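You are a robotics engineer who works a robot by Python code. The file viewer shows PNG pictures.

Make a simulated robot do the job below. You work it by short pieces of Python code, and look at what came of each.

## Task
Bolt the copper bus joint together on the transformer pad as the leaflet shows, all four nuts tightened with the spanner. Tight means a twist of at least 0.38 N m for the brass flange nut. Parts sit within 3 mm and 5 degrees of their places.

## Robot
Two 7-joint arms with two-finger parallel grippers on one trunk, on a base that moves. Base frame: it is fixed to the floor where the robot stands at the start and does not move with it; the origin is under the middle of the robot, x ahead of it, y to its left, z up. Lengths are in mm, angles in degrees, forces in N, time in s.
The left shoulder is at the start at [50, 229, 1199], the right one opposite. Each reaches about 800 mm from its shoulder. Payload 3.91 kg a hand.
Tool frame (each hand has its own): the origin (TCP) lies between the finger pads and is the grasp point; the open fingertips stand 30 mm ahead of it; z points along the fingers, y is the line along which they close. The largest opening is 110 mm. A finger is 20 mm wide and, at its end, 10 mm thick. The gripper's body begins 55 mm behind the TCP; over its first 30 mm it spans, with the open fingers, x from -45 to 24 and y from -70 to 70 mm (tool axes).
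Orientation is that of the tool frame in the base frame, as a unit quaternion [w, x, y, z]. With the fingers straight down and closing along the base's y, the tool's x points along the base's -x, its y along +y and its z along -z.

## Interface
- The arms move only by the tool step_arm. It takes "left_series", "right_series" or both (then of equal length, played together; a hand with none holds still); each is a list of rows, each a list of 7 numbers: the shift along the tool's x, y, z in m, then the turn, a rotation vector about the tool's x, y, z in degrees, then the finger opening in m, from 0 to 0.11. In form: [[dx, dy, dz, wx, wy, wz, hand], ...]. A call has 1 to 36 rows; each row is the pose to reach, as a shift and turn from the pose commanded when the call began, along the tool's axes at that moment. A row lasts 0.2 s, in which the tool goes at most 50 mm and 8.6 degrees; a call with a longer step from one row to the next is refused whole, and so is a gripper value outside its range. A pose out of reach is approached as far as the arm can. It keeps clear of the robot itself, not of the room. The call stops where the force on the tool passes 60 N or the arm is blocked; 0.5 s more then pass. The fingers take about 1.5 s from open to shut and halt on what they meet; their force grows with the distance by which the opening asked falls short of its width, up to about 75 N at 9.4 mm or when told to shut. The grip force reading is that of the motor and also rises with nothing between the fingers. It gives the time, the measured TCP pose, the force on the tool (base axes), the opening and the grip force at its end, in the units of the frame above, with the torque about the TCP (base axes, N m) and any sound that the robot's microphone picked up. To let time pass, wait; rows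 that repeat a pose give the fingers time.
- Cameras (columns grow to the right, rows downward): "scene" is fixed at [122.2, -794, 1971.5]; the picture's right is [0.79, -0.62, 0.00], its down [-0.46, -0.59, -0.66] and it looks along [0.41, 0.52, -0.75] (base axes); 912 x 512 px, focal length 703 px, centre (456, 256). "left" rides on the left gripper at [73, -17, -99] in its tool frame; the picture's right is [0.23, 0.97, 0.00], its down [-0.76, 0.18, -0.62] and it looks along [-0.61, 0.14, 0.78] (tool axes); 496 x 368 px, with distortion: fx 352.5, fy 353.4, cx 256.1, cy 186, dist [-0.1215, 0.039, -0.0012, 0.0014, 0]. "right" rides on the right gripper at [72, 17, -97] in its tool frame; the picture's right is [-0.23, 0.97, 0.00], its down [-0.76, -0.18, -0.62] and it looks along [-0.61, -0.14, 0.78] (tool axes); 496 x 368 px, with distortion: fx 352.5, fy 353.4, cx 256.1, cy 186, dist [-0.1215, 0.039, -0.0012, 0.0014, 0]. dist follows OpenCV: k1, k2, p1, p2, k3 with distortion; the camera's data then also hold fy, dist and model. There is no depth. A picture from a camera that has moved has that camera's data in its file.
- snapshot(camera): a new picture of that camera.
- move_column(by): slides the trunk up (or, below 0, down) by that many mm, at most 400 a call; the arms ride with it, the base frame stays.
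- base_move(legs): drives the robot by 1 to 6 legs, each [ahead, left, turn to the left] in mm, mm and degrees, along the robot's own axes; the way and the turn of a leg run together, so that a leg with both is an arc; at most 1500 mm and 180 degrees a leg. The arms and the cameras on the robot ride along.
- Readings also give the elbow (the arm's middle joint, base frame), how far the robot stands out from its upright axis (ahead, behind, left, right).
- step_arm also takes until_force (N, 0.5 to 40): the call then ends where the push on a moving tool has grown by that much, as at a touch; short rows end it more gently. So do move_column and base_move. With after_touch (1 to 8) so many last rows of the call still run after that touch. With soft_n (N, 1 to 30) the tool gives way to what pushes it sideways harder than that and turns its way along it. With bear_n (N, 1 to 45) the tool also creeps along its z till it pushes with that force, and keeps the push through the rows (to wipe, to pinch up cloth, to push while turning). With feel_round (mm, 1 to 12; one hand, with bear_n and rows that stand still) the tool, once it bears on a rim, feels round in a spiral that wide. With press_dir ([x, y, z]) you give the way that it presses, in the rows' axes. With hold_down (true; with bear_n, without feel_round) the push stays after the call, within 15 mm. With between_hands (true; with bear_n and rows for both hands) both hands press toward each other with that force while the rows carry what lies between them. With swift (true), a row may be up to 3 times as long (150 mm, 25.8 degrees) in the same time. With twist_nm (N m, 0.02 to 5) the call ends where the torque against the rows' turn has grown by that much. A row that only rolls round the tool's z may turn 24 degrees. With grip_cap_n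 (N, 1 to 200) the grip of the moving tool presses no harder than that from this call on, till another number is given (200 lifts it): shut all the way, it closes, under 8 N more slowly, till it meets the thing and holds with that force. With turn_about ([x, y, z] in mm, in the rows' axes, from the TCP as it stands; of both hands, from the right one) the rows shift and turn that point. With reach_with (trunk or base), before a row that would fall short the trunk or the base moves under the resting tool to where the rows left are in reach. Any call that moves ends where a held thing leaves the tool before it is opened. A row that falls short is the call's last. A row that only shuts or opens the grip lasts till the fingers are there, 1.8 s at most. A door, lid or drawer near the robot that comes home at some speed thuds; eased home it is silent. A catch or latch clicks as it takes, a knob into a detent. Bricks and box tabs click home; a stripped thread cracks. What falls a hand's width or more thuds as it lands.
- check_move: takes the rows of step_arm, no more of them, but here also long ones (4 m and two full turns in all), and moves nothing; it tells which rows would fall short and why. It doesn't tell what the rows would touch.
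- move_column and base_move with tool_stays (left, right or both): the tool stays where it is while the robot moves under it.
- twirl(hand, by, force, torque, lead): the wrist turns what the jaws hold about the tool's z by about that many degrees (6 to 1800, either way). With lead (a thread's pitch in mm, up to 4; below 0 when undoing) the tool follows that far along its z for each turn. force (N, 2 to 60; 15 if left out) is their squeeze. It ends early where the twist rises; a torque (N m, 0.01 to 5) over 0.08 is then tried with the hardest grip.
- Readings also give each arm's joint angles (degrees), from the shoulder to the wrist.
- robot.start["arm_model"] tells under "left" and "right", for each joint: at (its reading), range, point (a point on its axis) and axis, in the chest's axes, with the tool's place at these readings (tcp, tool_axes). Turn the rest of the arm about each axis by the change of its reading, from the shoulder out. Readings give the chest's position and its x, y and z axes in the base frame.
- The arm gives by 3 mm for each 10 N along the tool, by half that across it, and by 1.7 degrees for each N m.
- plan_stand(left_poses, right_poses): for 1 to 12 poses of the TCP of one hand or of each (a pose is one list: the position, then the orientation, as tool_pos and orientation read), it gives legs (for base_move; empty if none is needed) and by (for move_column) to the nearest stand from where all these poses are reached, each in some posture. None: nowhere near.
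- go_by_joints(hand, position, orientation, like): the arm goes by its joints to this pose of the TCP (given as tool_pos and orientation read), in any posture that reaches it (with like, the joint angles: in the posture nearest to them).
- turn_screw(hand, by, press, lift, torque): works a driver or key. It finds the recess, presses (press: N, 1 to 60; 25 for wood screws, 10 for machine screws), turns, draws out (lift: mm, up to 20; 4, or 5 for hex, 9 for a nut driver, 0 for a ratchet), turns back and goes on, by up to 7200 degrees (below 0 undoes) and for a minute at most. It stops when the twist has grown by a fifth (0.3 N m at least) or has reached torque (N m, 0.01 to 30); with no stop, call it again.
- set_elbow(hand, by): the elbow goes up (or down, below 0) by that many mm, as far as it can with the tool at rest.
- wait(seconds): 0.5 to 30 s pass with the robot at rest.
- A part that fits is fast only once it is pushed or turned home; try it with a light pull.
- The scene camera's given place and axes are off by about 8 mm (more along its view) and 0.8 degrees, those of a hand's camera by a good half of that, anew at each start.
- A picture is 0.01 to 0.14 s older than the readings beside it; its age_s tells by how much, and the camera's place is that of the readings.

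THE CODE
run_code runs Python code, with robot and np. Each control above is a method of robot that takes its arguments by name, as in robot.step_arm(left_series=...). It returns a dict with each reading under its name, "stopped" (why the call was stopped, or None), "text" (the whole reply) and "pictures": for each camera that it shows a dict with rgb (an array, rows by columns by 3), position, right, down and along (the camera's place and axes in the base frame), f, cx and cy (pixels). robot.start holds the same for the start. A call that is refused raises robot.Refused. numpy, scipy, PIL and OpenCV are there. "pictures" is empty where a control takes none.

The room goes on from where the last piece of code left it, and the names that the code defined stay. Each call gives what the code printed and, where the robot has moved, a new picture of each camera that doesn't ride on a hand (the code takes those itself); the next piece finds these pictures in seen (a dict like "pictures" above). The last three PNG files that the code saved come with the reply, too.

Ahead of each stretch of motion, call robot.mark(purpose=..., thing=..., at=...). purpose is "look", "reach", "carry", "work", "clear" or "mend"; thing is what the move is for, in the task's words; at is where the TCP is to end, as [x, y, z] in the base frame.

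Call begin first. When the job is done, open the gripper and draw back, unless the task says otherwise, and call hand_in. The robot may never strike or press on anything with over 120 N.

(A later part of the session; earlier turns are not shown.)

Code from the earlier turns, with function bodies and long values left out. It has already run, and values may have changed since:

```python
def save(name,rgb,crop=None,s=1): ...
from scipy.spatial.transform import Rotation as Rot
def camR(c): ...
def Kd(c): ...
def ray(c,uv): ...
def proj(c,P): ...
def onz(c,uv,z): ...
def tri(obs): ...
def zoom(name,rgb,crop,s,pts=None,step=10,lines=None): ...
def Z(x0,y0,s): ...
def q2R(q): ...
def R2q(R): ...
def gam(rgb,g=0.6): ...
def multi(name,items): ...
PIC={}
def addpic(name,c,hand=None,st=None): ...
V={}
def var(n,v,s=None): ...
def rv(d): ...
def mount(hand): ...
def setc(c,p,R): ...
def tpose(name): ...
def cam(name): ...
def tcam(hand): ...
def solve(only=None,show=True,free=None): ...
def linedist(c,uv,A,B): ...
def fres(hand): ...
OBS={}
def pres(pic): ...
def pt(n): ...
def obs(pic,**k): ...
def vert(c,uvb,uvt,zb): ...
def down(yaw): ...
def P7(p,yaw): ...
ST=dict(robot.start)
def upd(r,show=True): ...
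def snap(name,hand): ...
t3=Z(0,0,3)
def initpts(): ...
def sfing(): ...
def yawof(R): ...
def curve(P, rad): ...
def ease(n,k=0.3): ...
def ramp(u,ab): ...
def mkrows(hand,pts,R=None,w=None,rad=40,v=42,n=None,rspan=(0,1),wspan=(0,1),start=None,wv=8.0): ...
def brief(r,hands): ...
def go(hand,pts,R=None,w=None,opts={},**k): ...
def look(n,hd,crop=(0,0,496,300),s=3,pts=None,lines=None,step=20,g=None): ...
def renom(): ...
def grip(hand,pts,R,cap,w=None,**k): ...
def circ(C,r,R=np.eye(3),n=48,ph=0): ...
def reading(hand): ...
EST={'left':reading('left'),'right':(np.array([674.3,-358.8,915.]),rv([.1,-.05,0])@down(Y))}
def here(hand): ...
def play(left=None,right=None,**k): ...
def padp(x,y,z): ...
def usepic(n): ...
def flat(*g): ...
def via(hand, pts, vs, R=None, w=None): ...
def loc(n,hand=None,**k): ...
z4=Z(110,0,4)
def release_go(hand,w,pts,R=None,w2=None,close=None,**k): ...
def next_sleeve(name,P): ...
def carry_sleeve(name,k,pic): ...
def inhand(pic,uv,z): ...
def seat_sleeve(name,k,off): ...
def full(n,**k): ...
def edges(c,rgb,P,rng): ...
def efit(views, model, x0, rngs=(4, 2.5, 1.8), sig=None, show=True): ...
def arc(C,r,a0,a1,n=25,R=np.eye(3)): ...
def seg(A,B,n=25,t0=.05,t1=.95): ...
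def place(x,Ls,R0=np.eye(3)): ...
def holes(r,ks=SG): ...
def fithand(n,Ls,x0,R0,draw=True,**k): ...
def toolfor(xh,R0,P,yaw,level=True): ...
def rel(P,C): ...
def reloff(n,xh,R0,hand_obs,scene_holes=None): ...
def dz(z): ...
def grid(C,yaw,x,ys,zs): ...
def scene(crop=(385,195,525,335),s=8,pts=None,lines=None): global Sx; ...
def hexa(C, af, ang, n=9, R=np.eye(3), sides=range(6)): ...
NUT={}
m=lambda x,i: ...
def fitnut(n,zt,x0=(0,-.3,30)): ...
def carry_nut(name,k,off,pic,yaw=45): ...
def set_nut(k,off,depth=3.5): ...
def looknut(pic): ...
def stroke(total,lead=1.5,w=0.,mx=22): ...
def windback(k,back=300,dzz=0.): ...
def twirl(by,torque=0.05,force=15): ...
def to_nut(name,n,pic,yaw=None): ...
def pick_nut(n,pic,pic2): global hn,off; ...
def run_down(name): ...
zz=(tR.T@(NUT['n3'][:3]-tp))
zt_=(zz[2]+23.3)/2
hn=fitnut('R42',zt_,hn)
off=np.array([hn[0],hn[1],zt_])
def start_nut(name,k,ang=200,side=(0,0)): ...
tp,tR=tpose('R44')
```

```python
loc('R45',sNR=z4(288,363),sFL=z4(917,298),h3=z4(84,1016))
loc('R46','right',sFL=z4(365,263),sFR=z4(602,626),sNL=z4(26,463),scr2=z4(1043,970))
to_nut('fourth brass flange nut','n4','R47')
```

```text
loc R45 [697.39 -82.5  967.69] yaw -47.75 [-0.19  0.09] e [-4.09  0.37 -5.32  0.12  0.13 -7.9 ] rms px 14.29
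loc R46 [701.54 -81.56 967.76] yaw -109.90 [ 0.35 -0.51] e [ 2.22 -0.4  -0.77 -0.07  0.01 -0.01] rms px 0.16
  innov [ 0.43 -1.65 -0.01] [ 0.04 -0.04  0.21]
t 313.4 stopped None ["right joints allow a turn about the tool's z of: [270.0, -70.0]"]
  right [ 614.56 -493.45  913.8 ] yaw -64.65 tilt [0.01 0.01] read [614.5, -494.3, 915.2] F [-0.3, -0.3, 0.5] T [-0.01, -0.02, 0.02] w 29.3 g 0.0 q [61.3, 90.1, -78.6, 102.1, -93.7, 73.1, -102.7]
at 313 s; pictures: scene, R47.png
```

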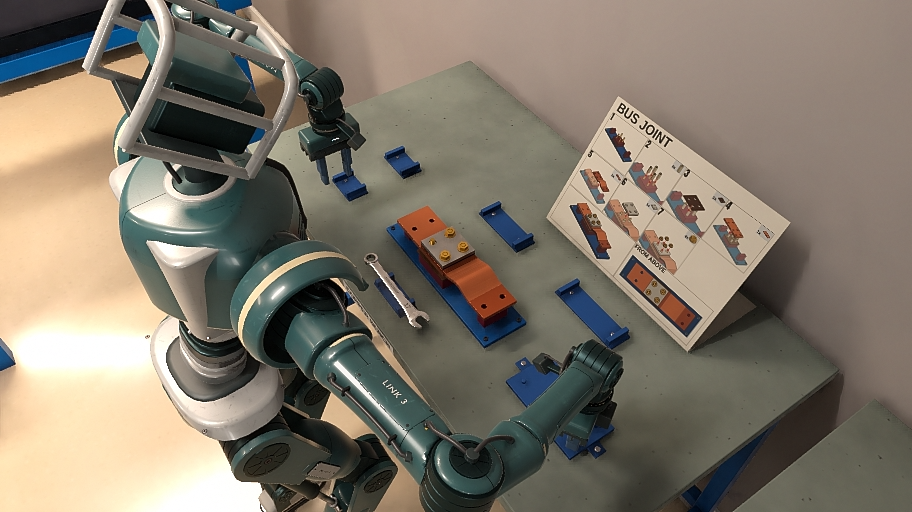

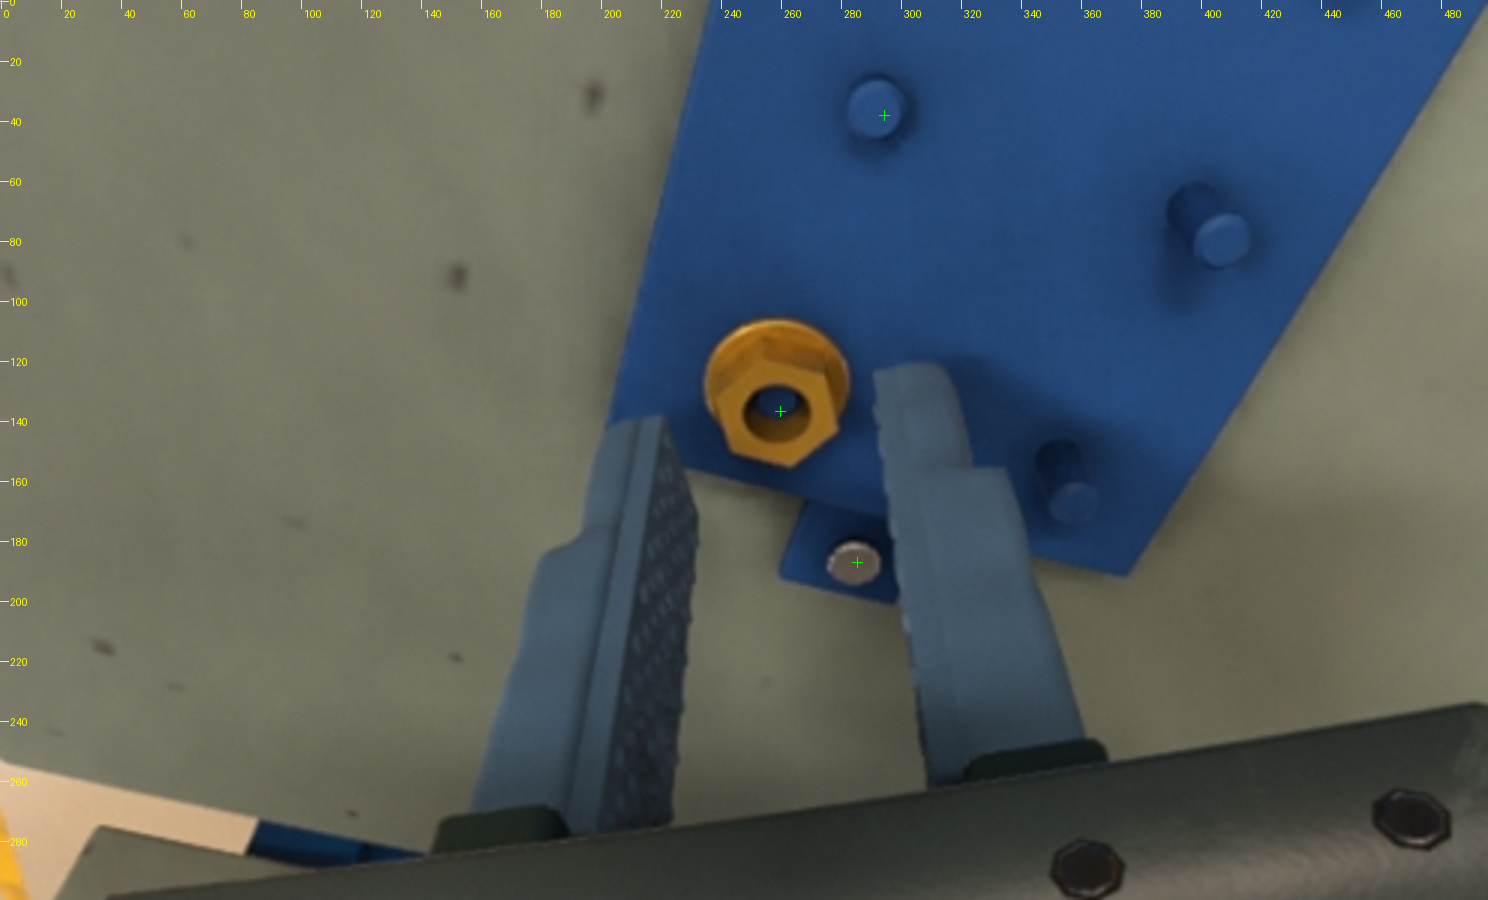

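```python
OBS['R45']['h4']=OBS['R45'].pop('h3');V['e_R45']*=0;loc('R45')
obs('R13',pg3=t3(1099,368));obs('R40',pg3=t3(1083,517));initpts();print(V['pg3'],V['pg2'])
loc('R47','right',n4=t3(776,414),tab2=t3(853,564),pg3=t3(1222,240))
pick_nut('n4','R47','R48')
if abs(ST['right_width']-16.2)<1:
    carry_nut('fourth brass flange nut','NL',off,'R49',-10);fitnut('R49',23.3,hn)
```

```text
loc R45 [701.73 -82.09 972.17] yaw -39.73 [ 0.   -0.05] e [ 0.24  0.78 -0.84  0.   -0.06  0.12] rms px 0.28
[ 667.6  -450.98  879.26] [ 671.39 -404.78  878.52]
loc R47 [ 615.7  -494.29  913.13] yaw -64.53 [0.07 0.05] e [ 0.62  0.59  0.05  0.03 -0.04 -0.01] rms px 0.16
efit [ 614.63 -493.16   26.15   17.18    5.2 ] n 103 med 0.10
  innov [-0.99  1.45  0.39] [ 0.03  0.   -0.19]
t 315.5 stopped None ["right joints allow a turn about the tool's z of: [270.0, -70.0]"]
  right [ 614.67 -492.66  899.9 ] yaw -63.90 tilt [-0.    0.01] read [613.7, -493.1, 900.5] F [0.6, 0.6, -0.1] T [0.04, 0.04, 0.02] w 16.1 g 27.8 q [59.9, 89.3, -79.5, 101.7, -94.4, 70.9, -102.7]
efit [-1.05 -0.34 29.8 ] n 85 med 0.10
  innov [-2.    0.94  1.33] [ 0.25 -0.05  0.04]
t 319.4 stopped None ["right joints allow a turn about the tool's z of: [260.0, -80.0]"]
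  right [661.43 -32.33 982.79] yaw -9.99 tilt [0.01 0.06] read [660.4, -32.2, 984.0] F [-0.1, -0.2, -0.4] T [-0.01, 0.03, 0.01] w 16.1 g 27.3 q [78.3, 22.1, -81.5, 105.5, -99.5, 96.4, -87.8]
efit [-0.96 -0.28 28.69] n 83 med 0.11
at 319 s; pictures: scene, R48.png, R49.png
```

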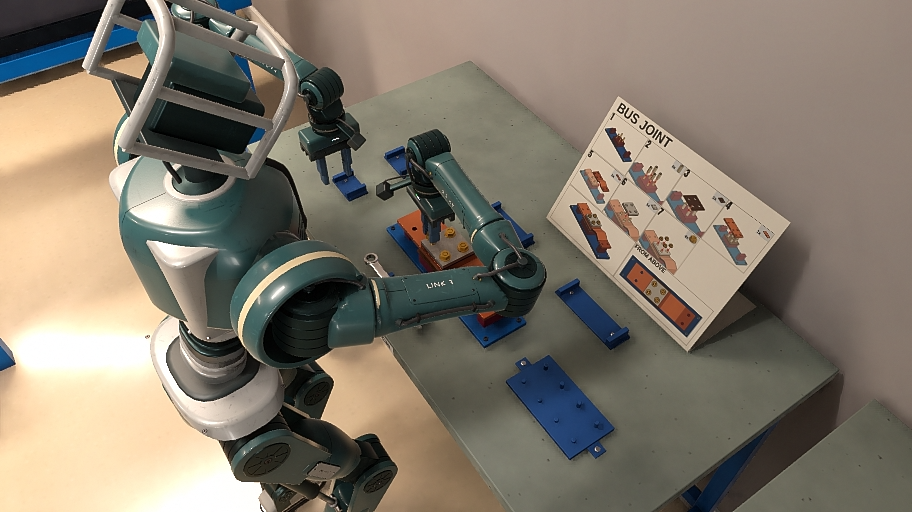

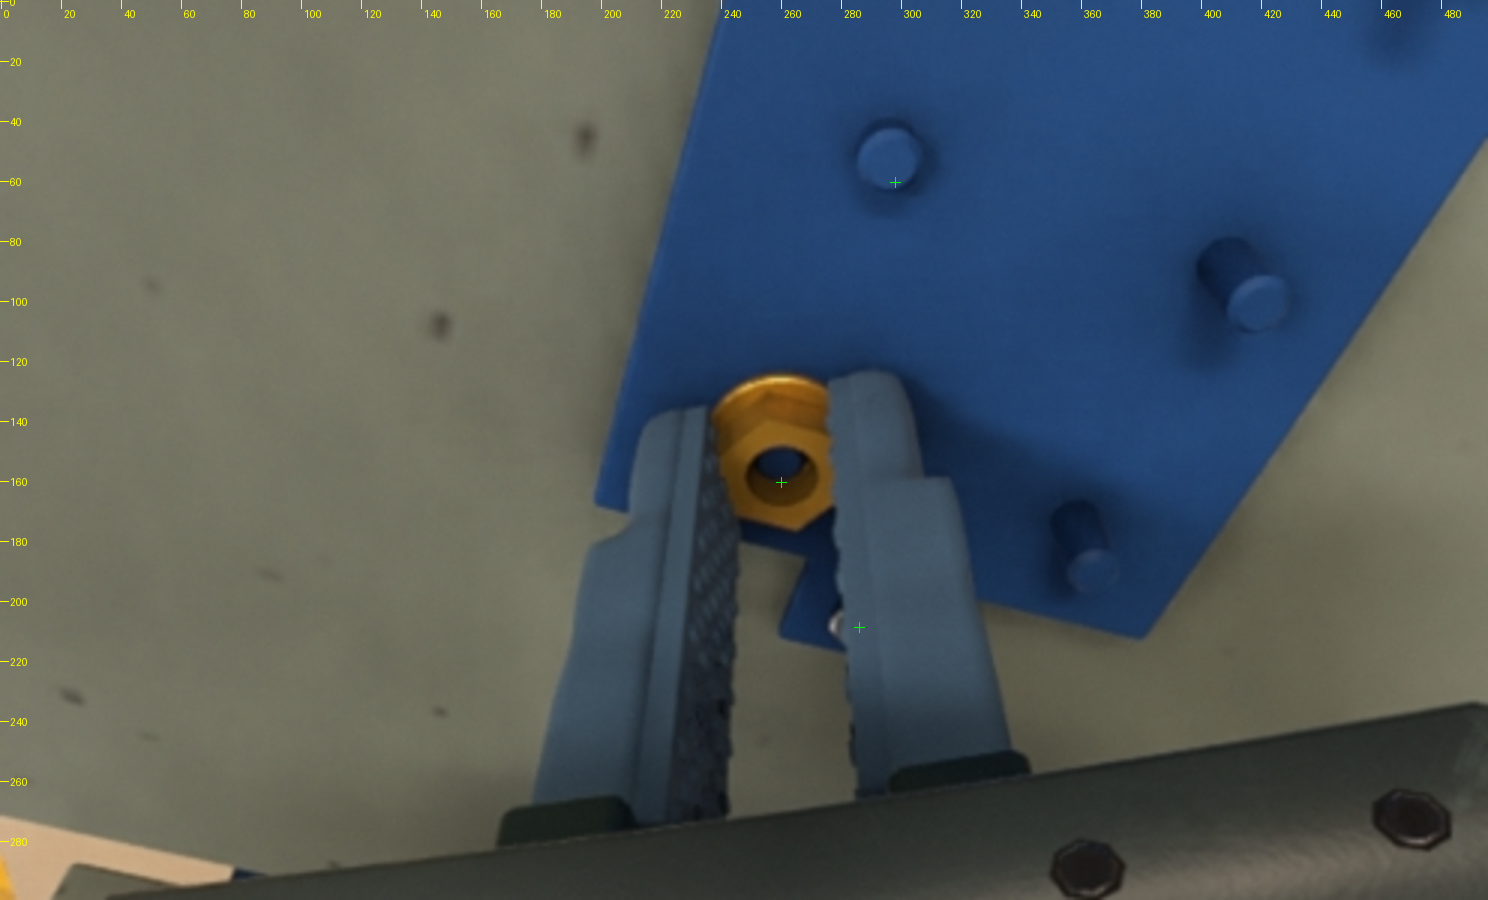

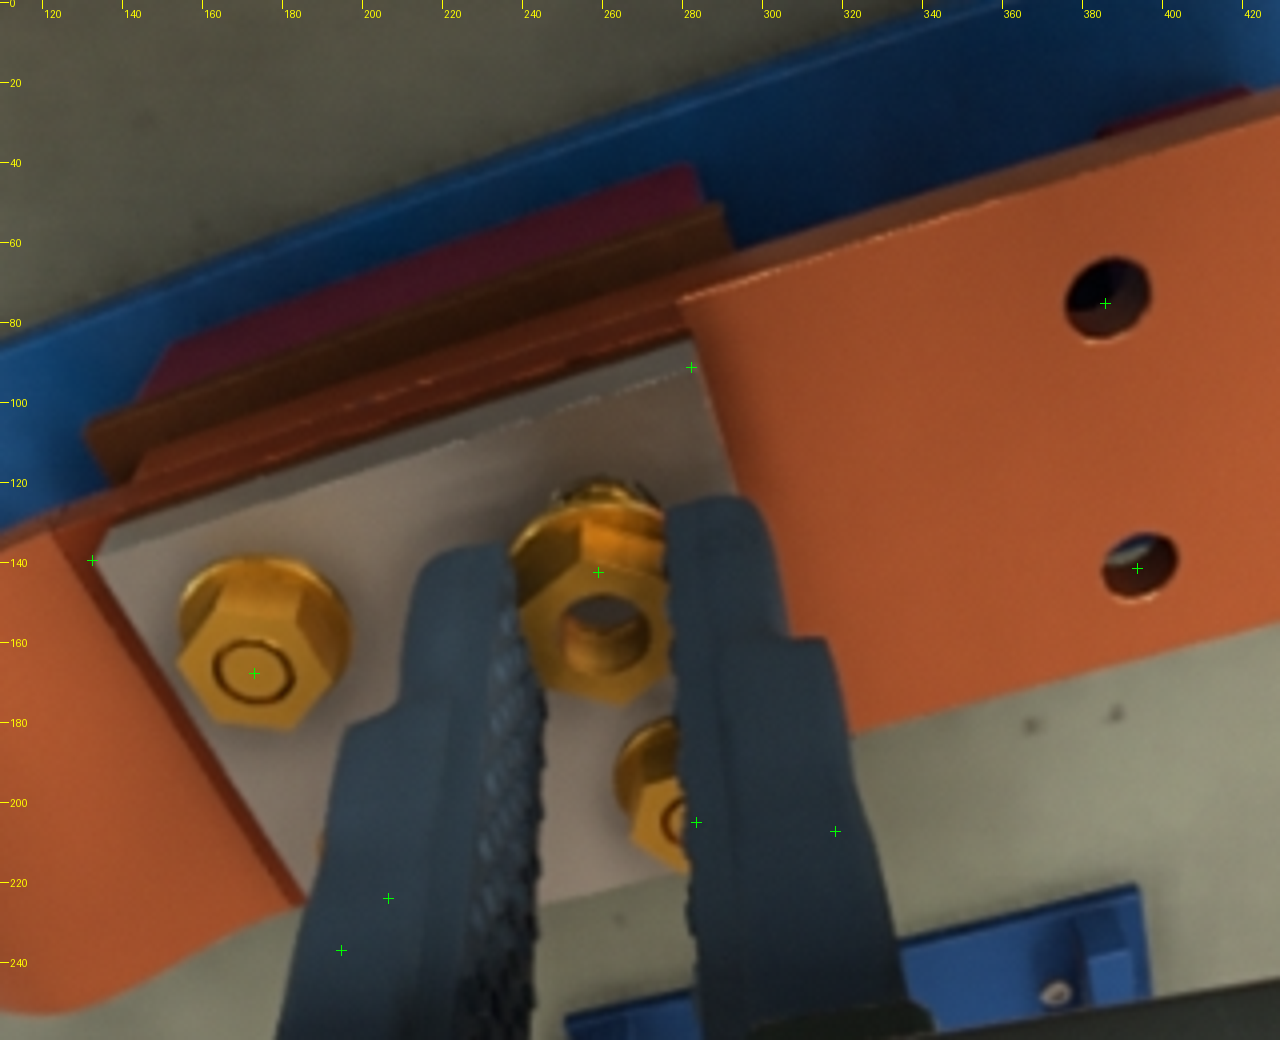

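```python
loc('R48',n4=t3(782,477),pg3=t3(1258,303));tp,tR=tpose('R48');zz=(tR.T@(NUT['n4'][:3]-tp));print(zz)
zt_=(zz[2]+23.3)/2;hn=fitnut('R49',zt_,hn);off=np.array([hn[0],hn[1],zt_])
loc('R49','right',sNR=z4(253,673),h2=z4(1107,301),h1=z4(1140,569))
tp,tR=tpose('R49');print('nut-stud',tp+tR@(off+[0,0,10])-pt('sNL'))
set_nut('NL',off,4.6)
looknut('R50');fitnut('R50',zt_,hn)
```

```text
loc R48 [ 614.15 -491.71  900.33] yaw -64.09 [0.03 0.06] e [ 0.1  -0.91  0.29  0.02 -0.03 -0.08] rms px 0.18
[-1.34 -0.32 23.83]
efit [-1.13 -0.32 28.51] n 83 med 0.11
loc R49 [660.11 -31.5  983.16] yaw -9.96 [-0.01  0.24] e [ 0.41 -0.16 -0.52 -0.02  0.02 -0.02] rms px 0.18
nut-stud [-1.74  1.21  6.43]
t 322.2 stopped stopped in row 11 (right hand): the force on the tool changed by as much as was asked; the commanded pose now lies on the row's line, as far along as the tool got ["right joints allow a turn about the tool's z of: [260.0, -80.0]", "stopped in row 11 (right hand): the force on the tool changed by as much as was asked; the commanded pose now lies on the row's line, as far along as the tool got"]
  right [662.44 -32.99 972.85] yaw -9.94 tilt [0.11 0.3 ] read [661.8, -34.2, 973.0] F [-0.3, 0.3, -0.1] T [0.03, 0.0, 0.02] w 16.1 g 27.6 q [77.4, 22.3, -82.3, 105.1, -100.6, 95.4, -88.3]
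efit [-1.02 -0.33 29.96] n 85 med 0.11
at 322 s; pictures: scene, R50.png
```

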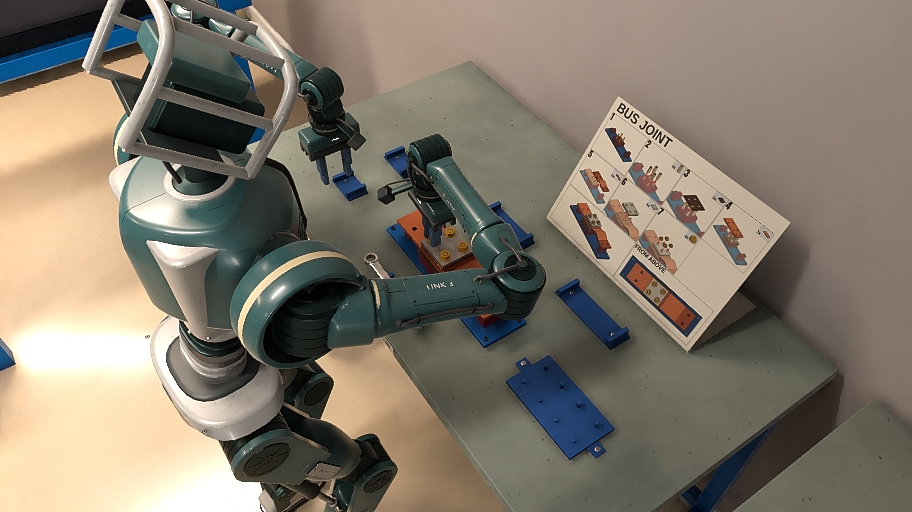

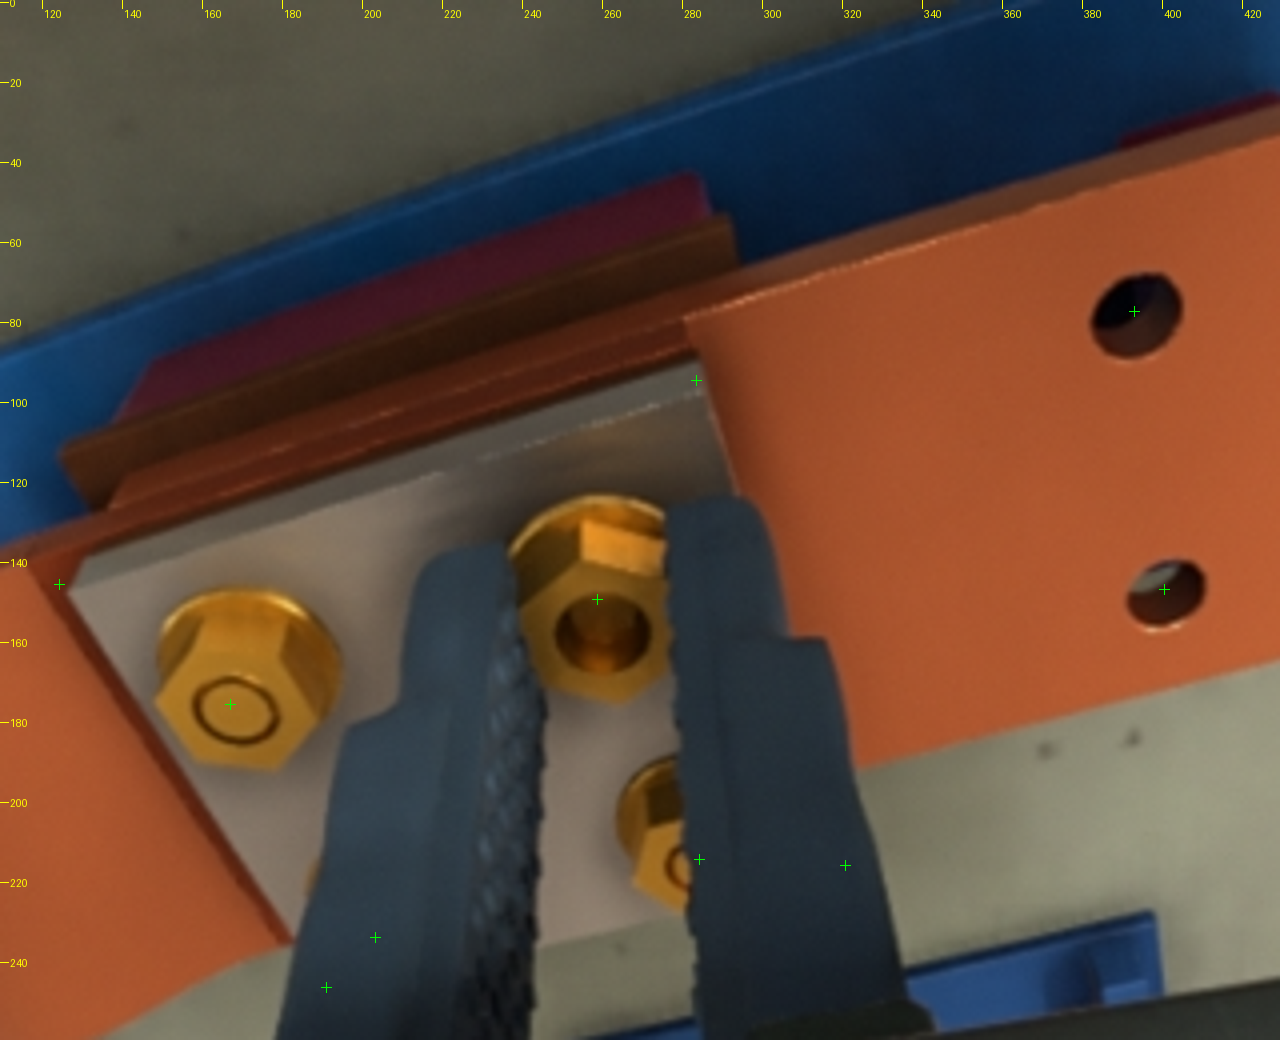

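```python
loc('R50','right',sNR=z4(236,711),h2=z4(1137,318),h1=z4(1166,596))
off[0]-=.2
start_nut('fourth brass flange nut','NL',200)
looknut('R51')
```

```text
loc R50 [661.85 -32.47 972.64] yaw -9.92 [0.07 0.28] e [-0.91 -0.1  -0.14  0.    0.03  0.  ] rms px 0.12
nut-stud [ 0.24  0.23 -4.09]
  innov [-2.53  1.28  0.16] [0.14 0.41 0.2 ]
t 324.7 stopped None ["right joints allow a turn about the tool's z of: [60.0, -280.0]"]
  right [663.69 -33.04 971.63] yaw 150.13 tilt [-0.03  0.32] read [661.0, -32.6, 971.9] F [-5.3, 4.6, -0.3] T [0.09, 0.08, 0.02] w 16.1 g 27.2 q [71.2, 21.2, -75.4, 104.8, -104.9, 101.1, 109.8]
at 325 s; pictures: scene, R51.png
```

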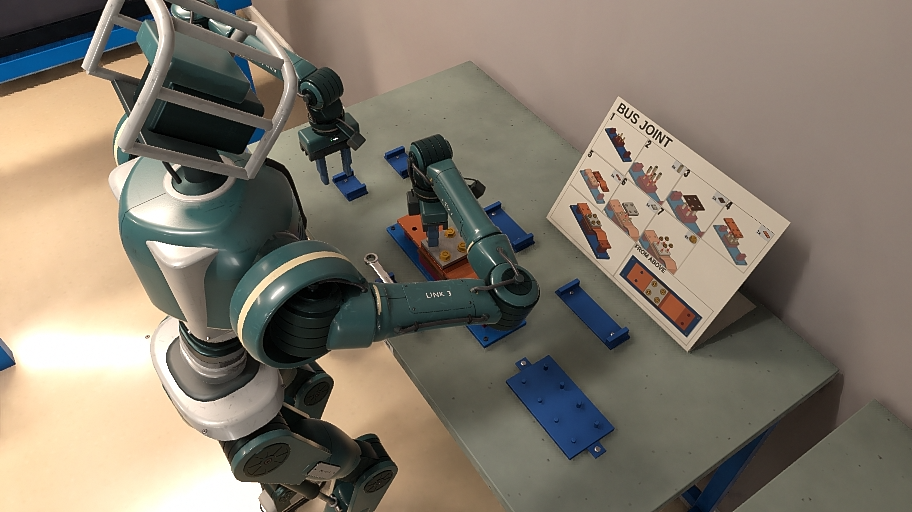

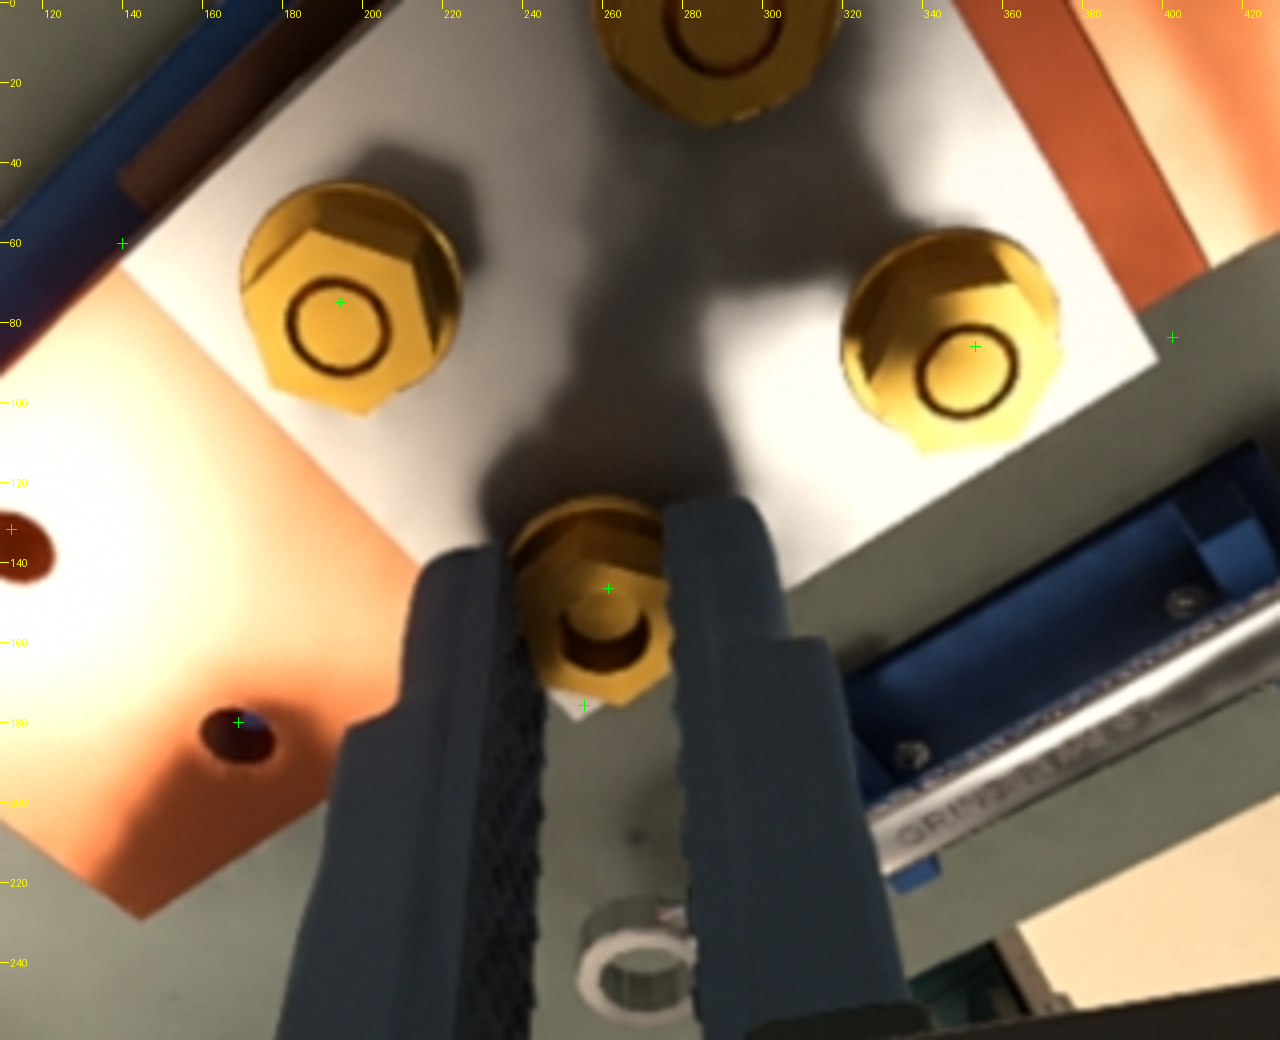

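```python
loc('R51','right',sFL=z4(338,327),sNR=z4(967,372),h2=z4(238,736),sFR=z4(724,22))
tp,tR=tpose('R51');print('nut-stud',tp+tR@(off+[0,0,10])-pt('sNL'))
EST['right']=(tp-0.13*np.array([-5.3,4.6,0]),tR)
windback('NL',180,-.3)
looknut('R52');x=fitnut('R52',zt_)
if np.hypot(x[0]-.3,x[1]+.3)<1.3:
    twirl(1450)
    looknut('R53')
```

```text
loc R51 [663.91 -34.07 971.77] yaw 150.33 [-0.32  0.42] e [ 1.73 -2.25  0.09  0.01 -0.01  0.08] rms px 0.51
nut-stud [-0.18  0.18 -4.94]
  innov [-0.84  0.86 -0.45] [-0.43 -0.52 -0.25]
t 327.7 stopped None ["right joints allow a turn about the tool's z of: [240.0, -100.0]"]
  right [662.69 -33.36 971.97] yaw -29.73 tilt [-0.19  0.31] read [660.7, -32.4, 971.6] F [-0.3, 0.3, -0.1] T [0.01, -0.04, 0.02] w 27.4 g 0.0 q [80.6, 22.4, -86.1, 105.1, -98.5, 92.4, -67.9]
efit [-1.25 -0.38 29.87] n 85 med 0.10
at 328 s; pictures: scene, R52.png
```

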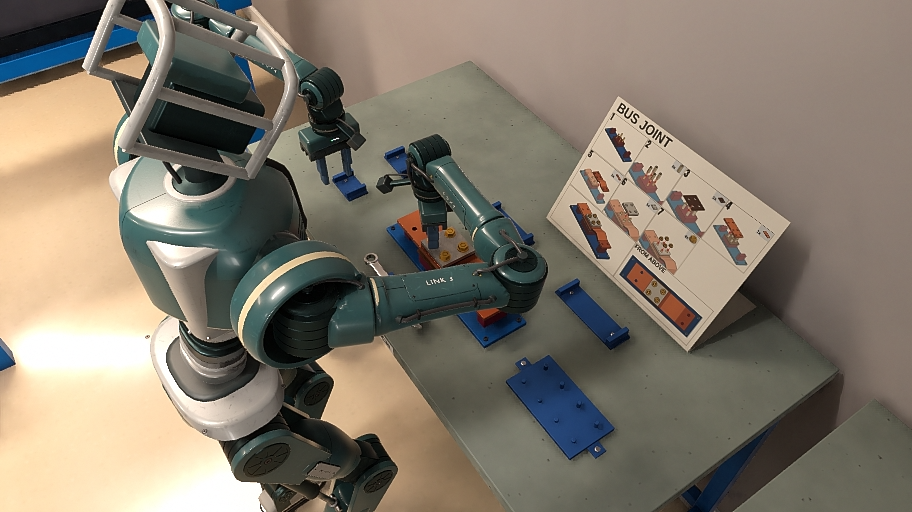

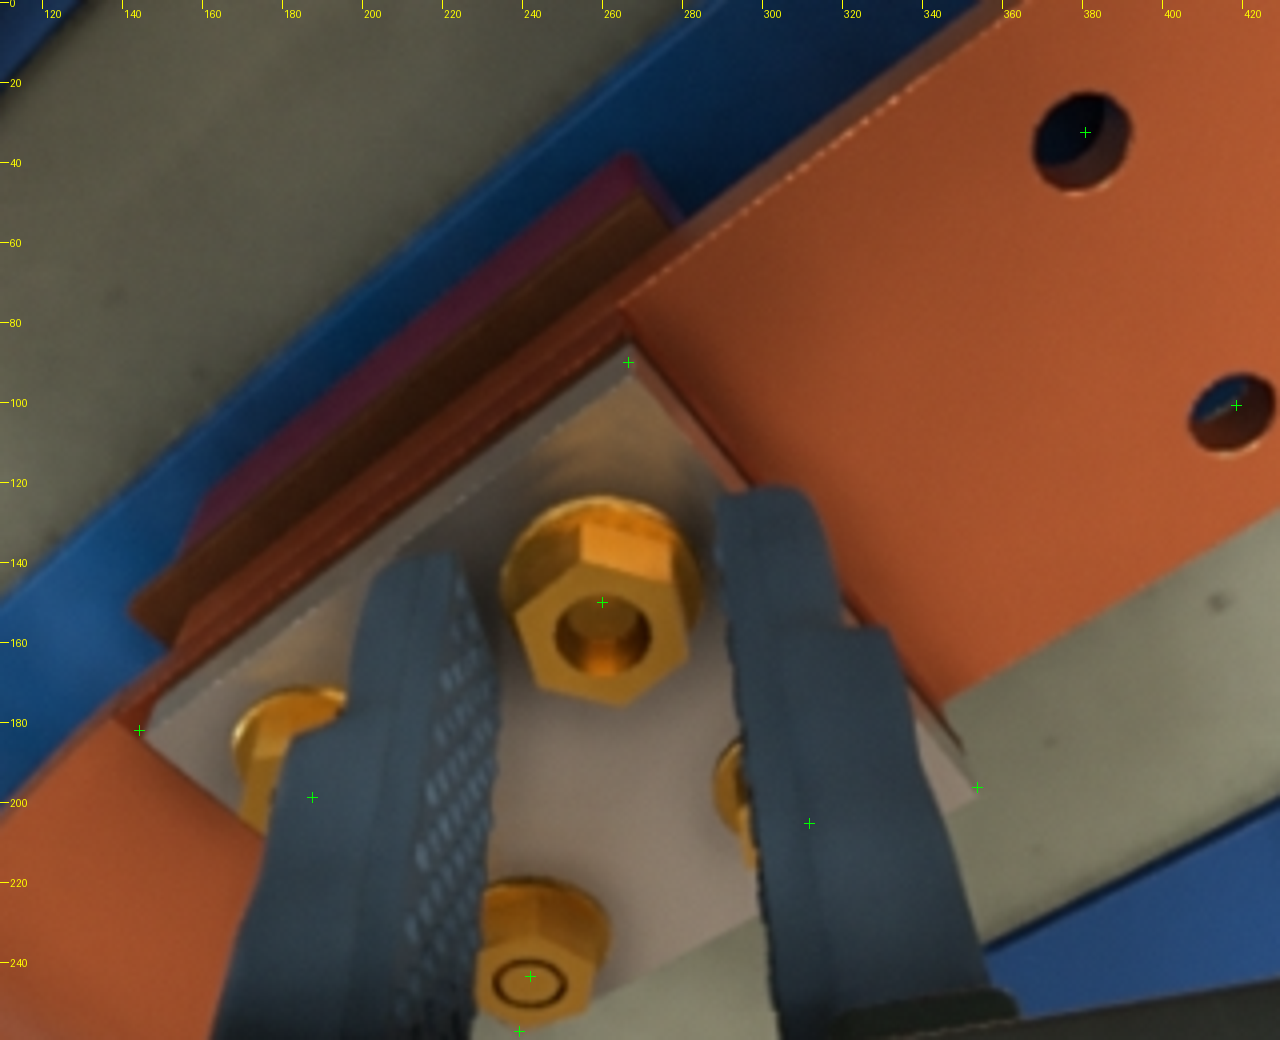

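```python
loc('R52','right',sFR=z4(530,985),h2=z4(1082,144),h1=z4(1232,415))
tp,tR=tpose('R52');d=tR.T@(pt('sNL')-tp);print(d)
play(right=[[-.0010,0,float(np.clip(d[2]-28.6,-.8,.5))/1000,0,0,0,.027]])
twirl(1450)
looknut('R53')
```

```text
loc R52 [661.94 -31.92 971.38] yaw -29.94 [0.25 0.04] e [-0.8   0.95 -0.26  0.05  0.01 -0.01] rms px 0.10
[-1.32 -0.6  28.23]
  innov [-0.74 -0.67  1.68] [ 0.03  0.03 -0.01]
t 328.1 stopped None ["right joints allow a turn about the tool's z of: [240.0, -100.0]"]
  right [662.62 -32.59 972.18] yaw -29.94 tilt [0.24 0.05] read [662.2, -34.0, 972.6] F [-0.1, -0.3, 0.0] T [-0.01, 0.02, -0.02] w 27.4 g 0.1 q [80.7, 22.5, -86.0, 105.0, -98.4, 92.5, -67.8]
t 377.3 stopped the twist at the wrist rose to the torque asked for ['fingers rolled: 1200.0', 'strokes: 9', 'stopped: the twist at the wrist rose to the torque asked for']
  right [662.85 -32.81 967.66] yaw -90.60 tilt [-0.46 -0.32] read [661.7, -33.1, 967.9] F [0.5, -0.5, -0.1] T [0.02, 0.01, 0.01] w 27.3 g 0.1 q [78.6, 22.0, -84.6, 104.3, -99.6, 94.1, -7.7]
[600.6, -323.3, 1140.3]
at 377 s; pictures: scene, R53.png
```

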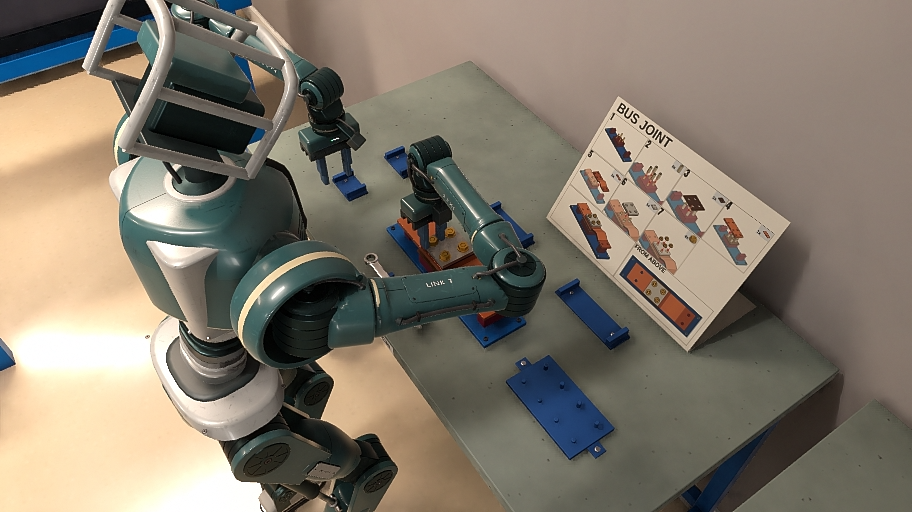

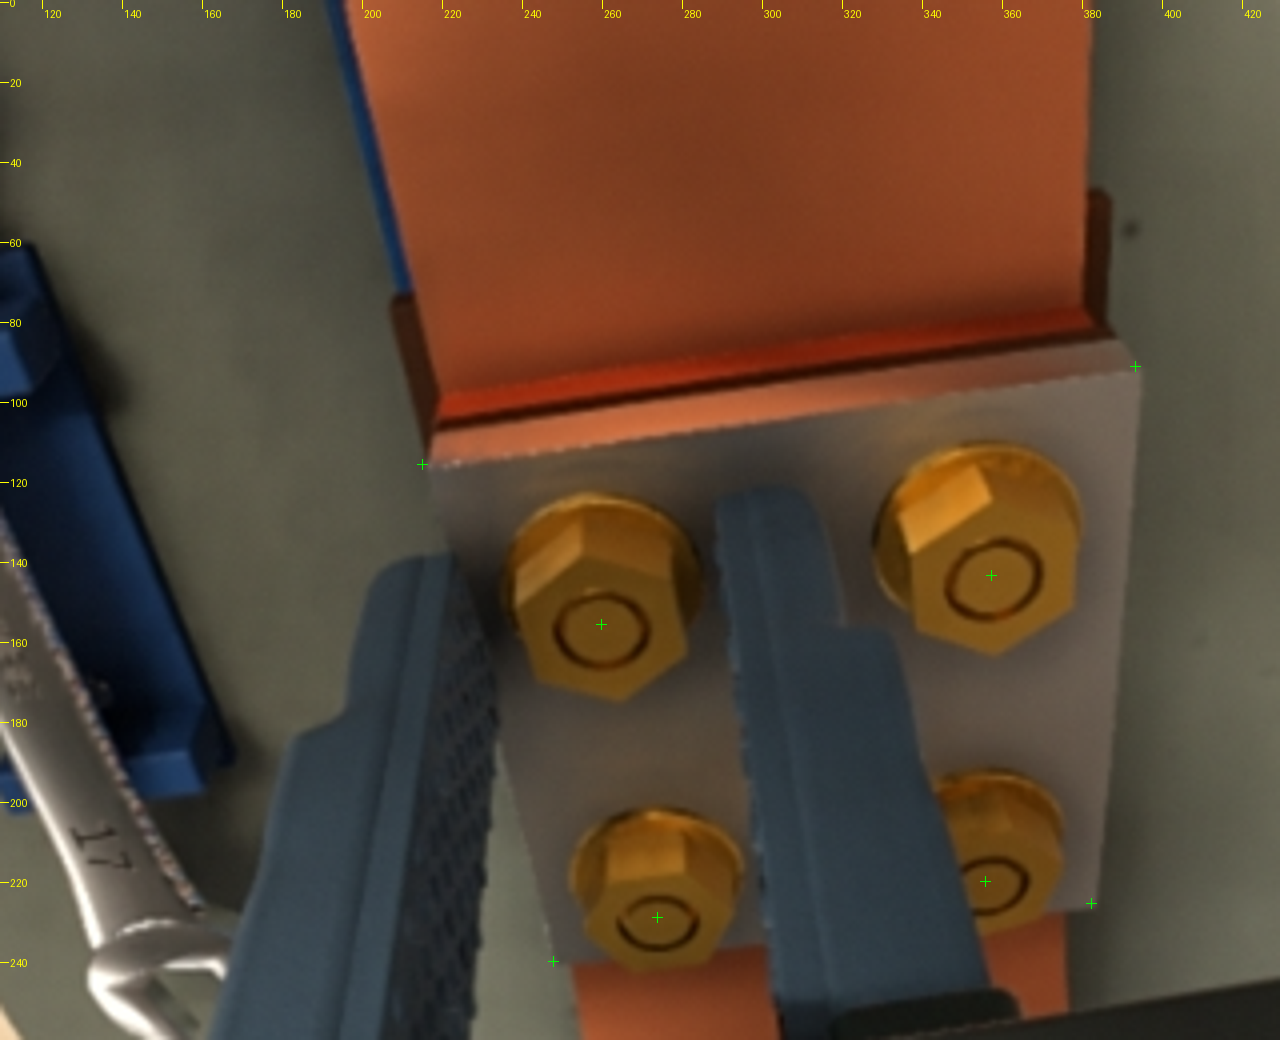

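```python
loc('R53','right',sNL=z4(602,631),sFL=z4(994,580),sNR=z4(658,924),sFR=z4(988,887))
def nutang(k,pics,a0=None):
    best=None
    for a_ in ([a0] if a0 is not None else (0,15,30,45)):
        x=efit([(cam(p),PIC[p]['rgb']) for p in pics],lambda x,i:hexa(pt('s'+k)+[x[1],x[2],0],17.15,x[0]),[a_,0,0],rngs=(3,2,1.5),sig=[100,.3,.3],show=False)
        print(k,pics,x[0]%60,x[1:])
    return x
nutang('NL',['R53'],0);nutang('FL',['R46'],-2);nutang('FL',['R53'],-2);nutang('FR',['R46'],40);nutang('NR',['R45'],28)
print(tri([(cam('R20'),t3(113,197)),(cam('L0'),OBS['L0']['ring']),(cam('S'),OBS['S']['ring']),(cam('R51'),z4(645,978))]))
print('jaw apex',tri([(cam('R24'),t3(299,443)),(cam('R26'),t3(230,541)),(cam('R46'),z4(130,962))]))
print('jaw tip',tri([(cam('R24'),t3(356,501)),(cam('R26'),t3(298,603))]))
print('saddle',tri([(cam('R24'),t3(266,262)),(cam('R26'),t3(191,343))]),tri([(cam('R20'),t3(333,401)),(cam('R22'),t3(274,537))]))
multi('a.png',[(gam(PIC['R20']['rgb']),(5,30,135,160),7),(gam(PIC['R51']['rgb']),(245,215,295,265),16)])
```

```text
loc R53 [663.37 -32.51 966.64] yaw -90.61 [-0.43 -0.29] e [-0.06  0.15 -0.9   0.02 -0.01 -0.03] rms px 0.10
NL ['R53'] 59.20765569244074 [ 0.   -0.12]
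FL ['R46'] 56.986550526809815 [-0.07 -0.07]
FL ['R53'] 57.02282176806055 [ 0.06 -0.05]
FR ['R46'] 39.91547956157732 [-0.07 -0.29]
NR ['R45'] 28.98220258049466 [ 0.05 -0.13]
(array([564.12,  45.17, 887.58]), array([1.73, 0.42, 0.75, 1.07]))
jaw apex (array([ 558.48, -132.89,  883.46]), array([0.49, 0.34, 0.36]))
jaw tip (array([ 565.15, -149.81,  886.51]), array([0.29, 0.29]))
saddle (array([572.97, -94.53, 877.36]), array([0.38, 0.38])) (array([567.68, -20.82, 865.42]), array([1.53, 1.53]))
at 377 s; pictures: a.png
```

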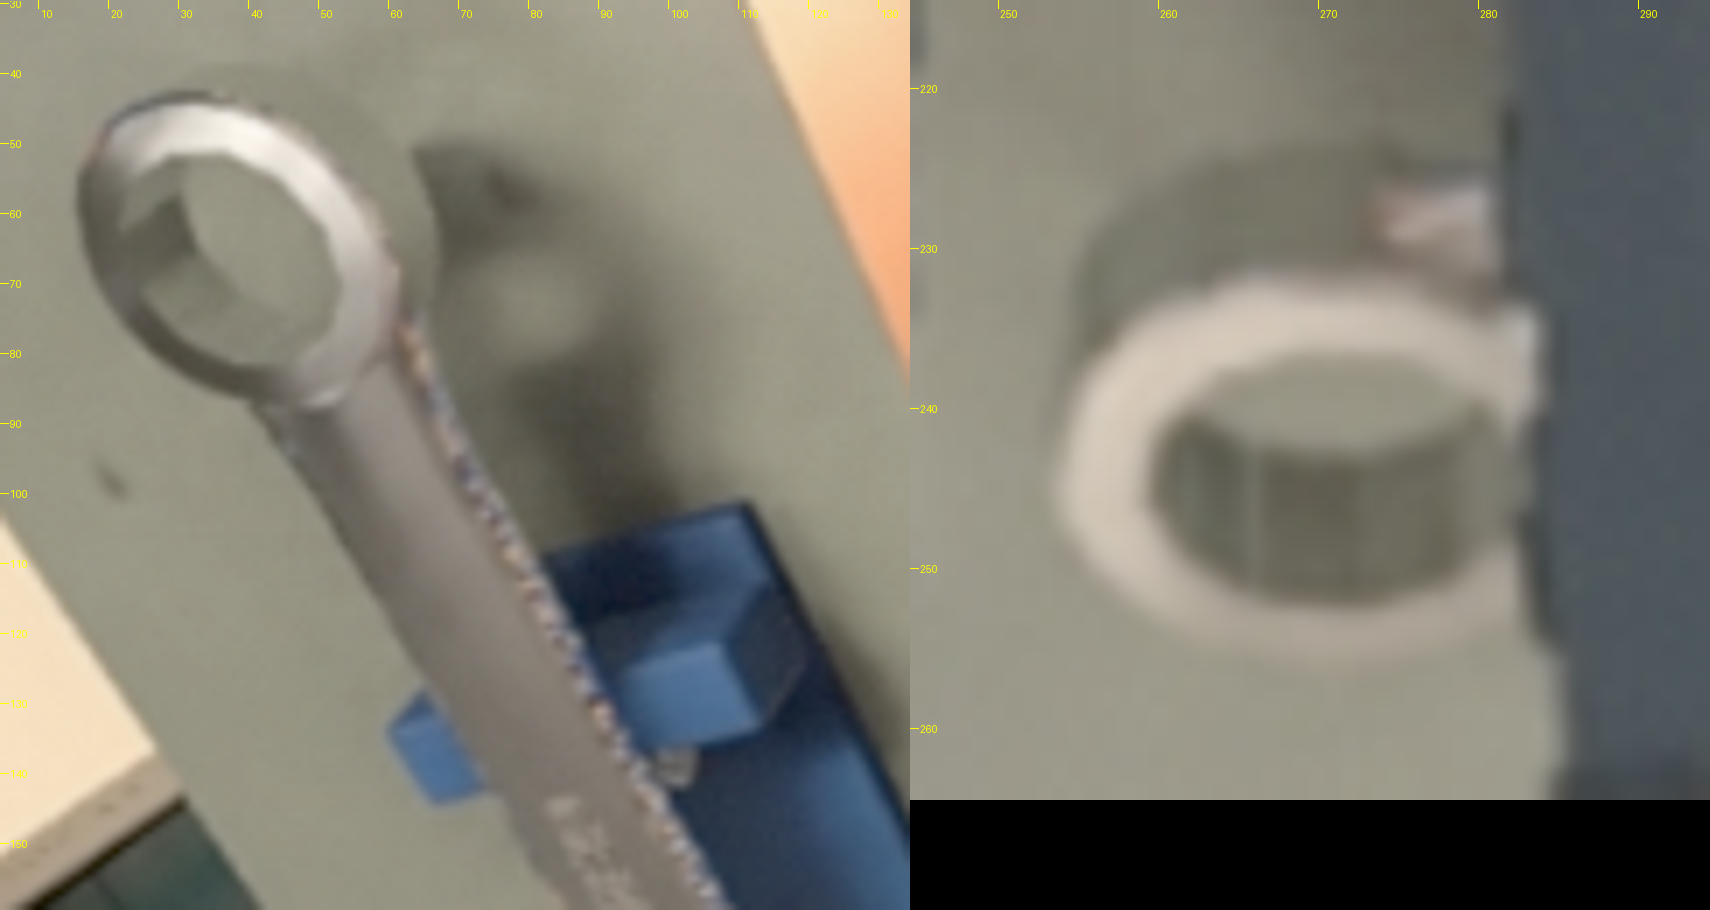

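```python
LEAN=17
def lean(yaw): return down(yaw)@rv([0,-LEAN,0])
G0=np.array([564.5,45.3,882.5])+rv([0,0,-4.4])@[0,-110,0];print(G0)
Rg=lean(-94.4);Tg=G0-Rg@[0,0,24.3];Th=Tg+[0,0,35]
p=here('right')[0]
rr=mkrows('right',[[p[0],p[1],1000],[Th[0],Th[1],1000],Th],Rg,36,rad=[20,35],rspan=(.15,.9),wspan=(.15,.8),v=28)
rl=mkrows('left',[[590,330,1070]],None,None,n=len(rr))
print(len(rr),robot.check_move(left_series=rl,right_series=rr)['text'])
def longrow(hand,T,R,w=.02):
    p0,R0_=here(hand);return [float(x) for x in [*(R0_.T@(T-p0)/1000),*np.degrees(Rot.from_matrix(R0_.T@R).as_rotvec()),w]]
for k,hd in (('FL',130),('FL',80),('NR',190),('NR',130),('NL',140),('NL',90),('FR',50),('FR',0)):
    R=lean(hd-180);T=pt('s'+k)+[0,0,-4]+rv([0,0,hd])@[77,0,0]-R@[0,0,24.3]
    print(k,hd,robot.check_move(right_series=[longrow('right',T,R)])['text'])
robot.mark(purpose='reach',thing='spanner',at=list(Tg))
play(rl,rr)
look('R54','right',pts=[G0])
```

```text
[556.06 -64.38 882.5 ]
9 every row is in reach
FL 130 every row is in reach
FL 80 every row is in reach
NR 190 every row is in reach
NR 130 every row is in reach
NL 140 every row is in reach
NL 90 every row is in reach
FR 50 every row is in reach
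FR 0 every row is in reach
  innov [ 1.46 -1.31  0.85] [ 0.07  0.04 -0.05]
  innov [-1.34  1.1   0.1 ] [-0.02  0.13 -0.16]
t 379.6 stopped None ["left joints allow a turn about the tool's z of: [120.0, -220.0]", "right joints allow a turn about the tool's z of: [150.0, -190.0]"]
  left [ 590.36  329.67 1070.21] yaw 85.51 tilt [-0.03  0.06] read [590.8, 329.7, 1071.9] F [-0.3, -0.2, -1.3] T [-0.03, -0.01, 0.02] w 40.2 g 0.0 q [113.9, 80.8, -102.0, 127.5, -79.9, 97.1, -47.7]
  right [556.27 -57.02 940.76] yaw -94.43 tilt [ -1.33 -16.71] read [555.9, -57.8, 941.3] F [0.2, 0.4, 0.1] T [-0.03, -0.02, 0.0] w 36.0 g 0.1 q [86.0, 15.9, -101.4, 118.9, -94.0, 97.1, 18.7]
at 380 s; pictures: scene, R54.png
```

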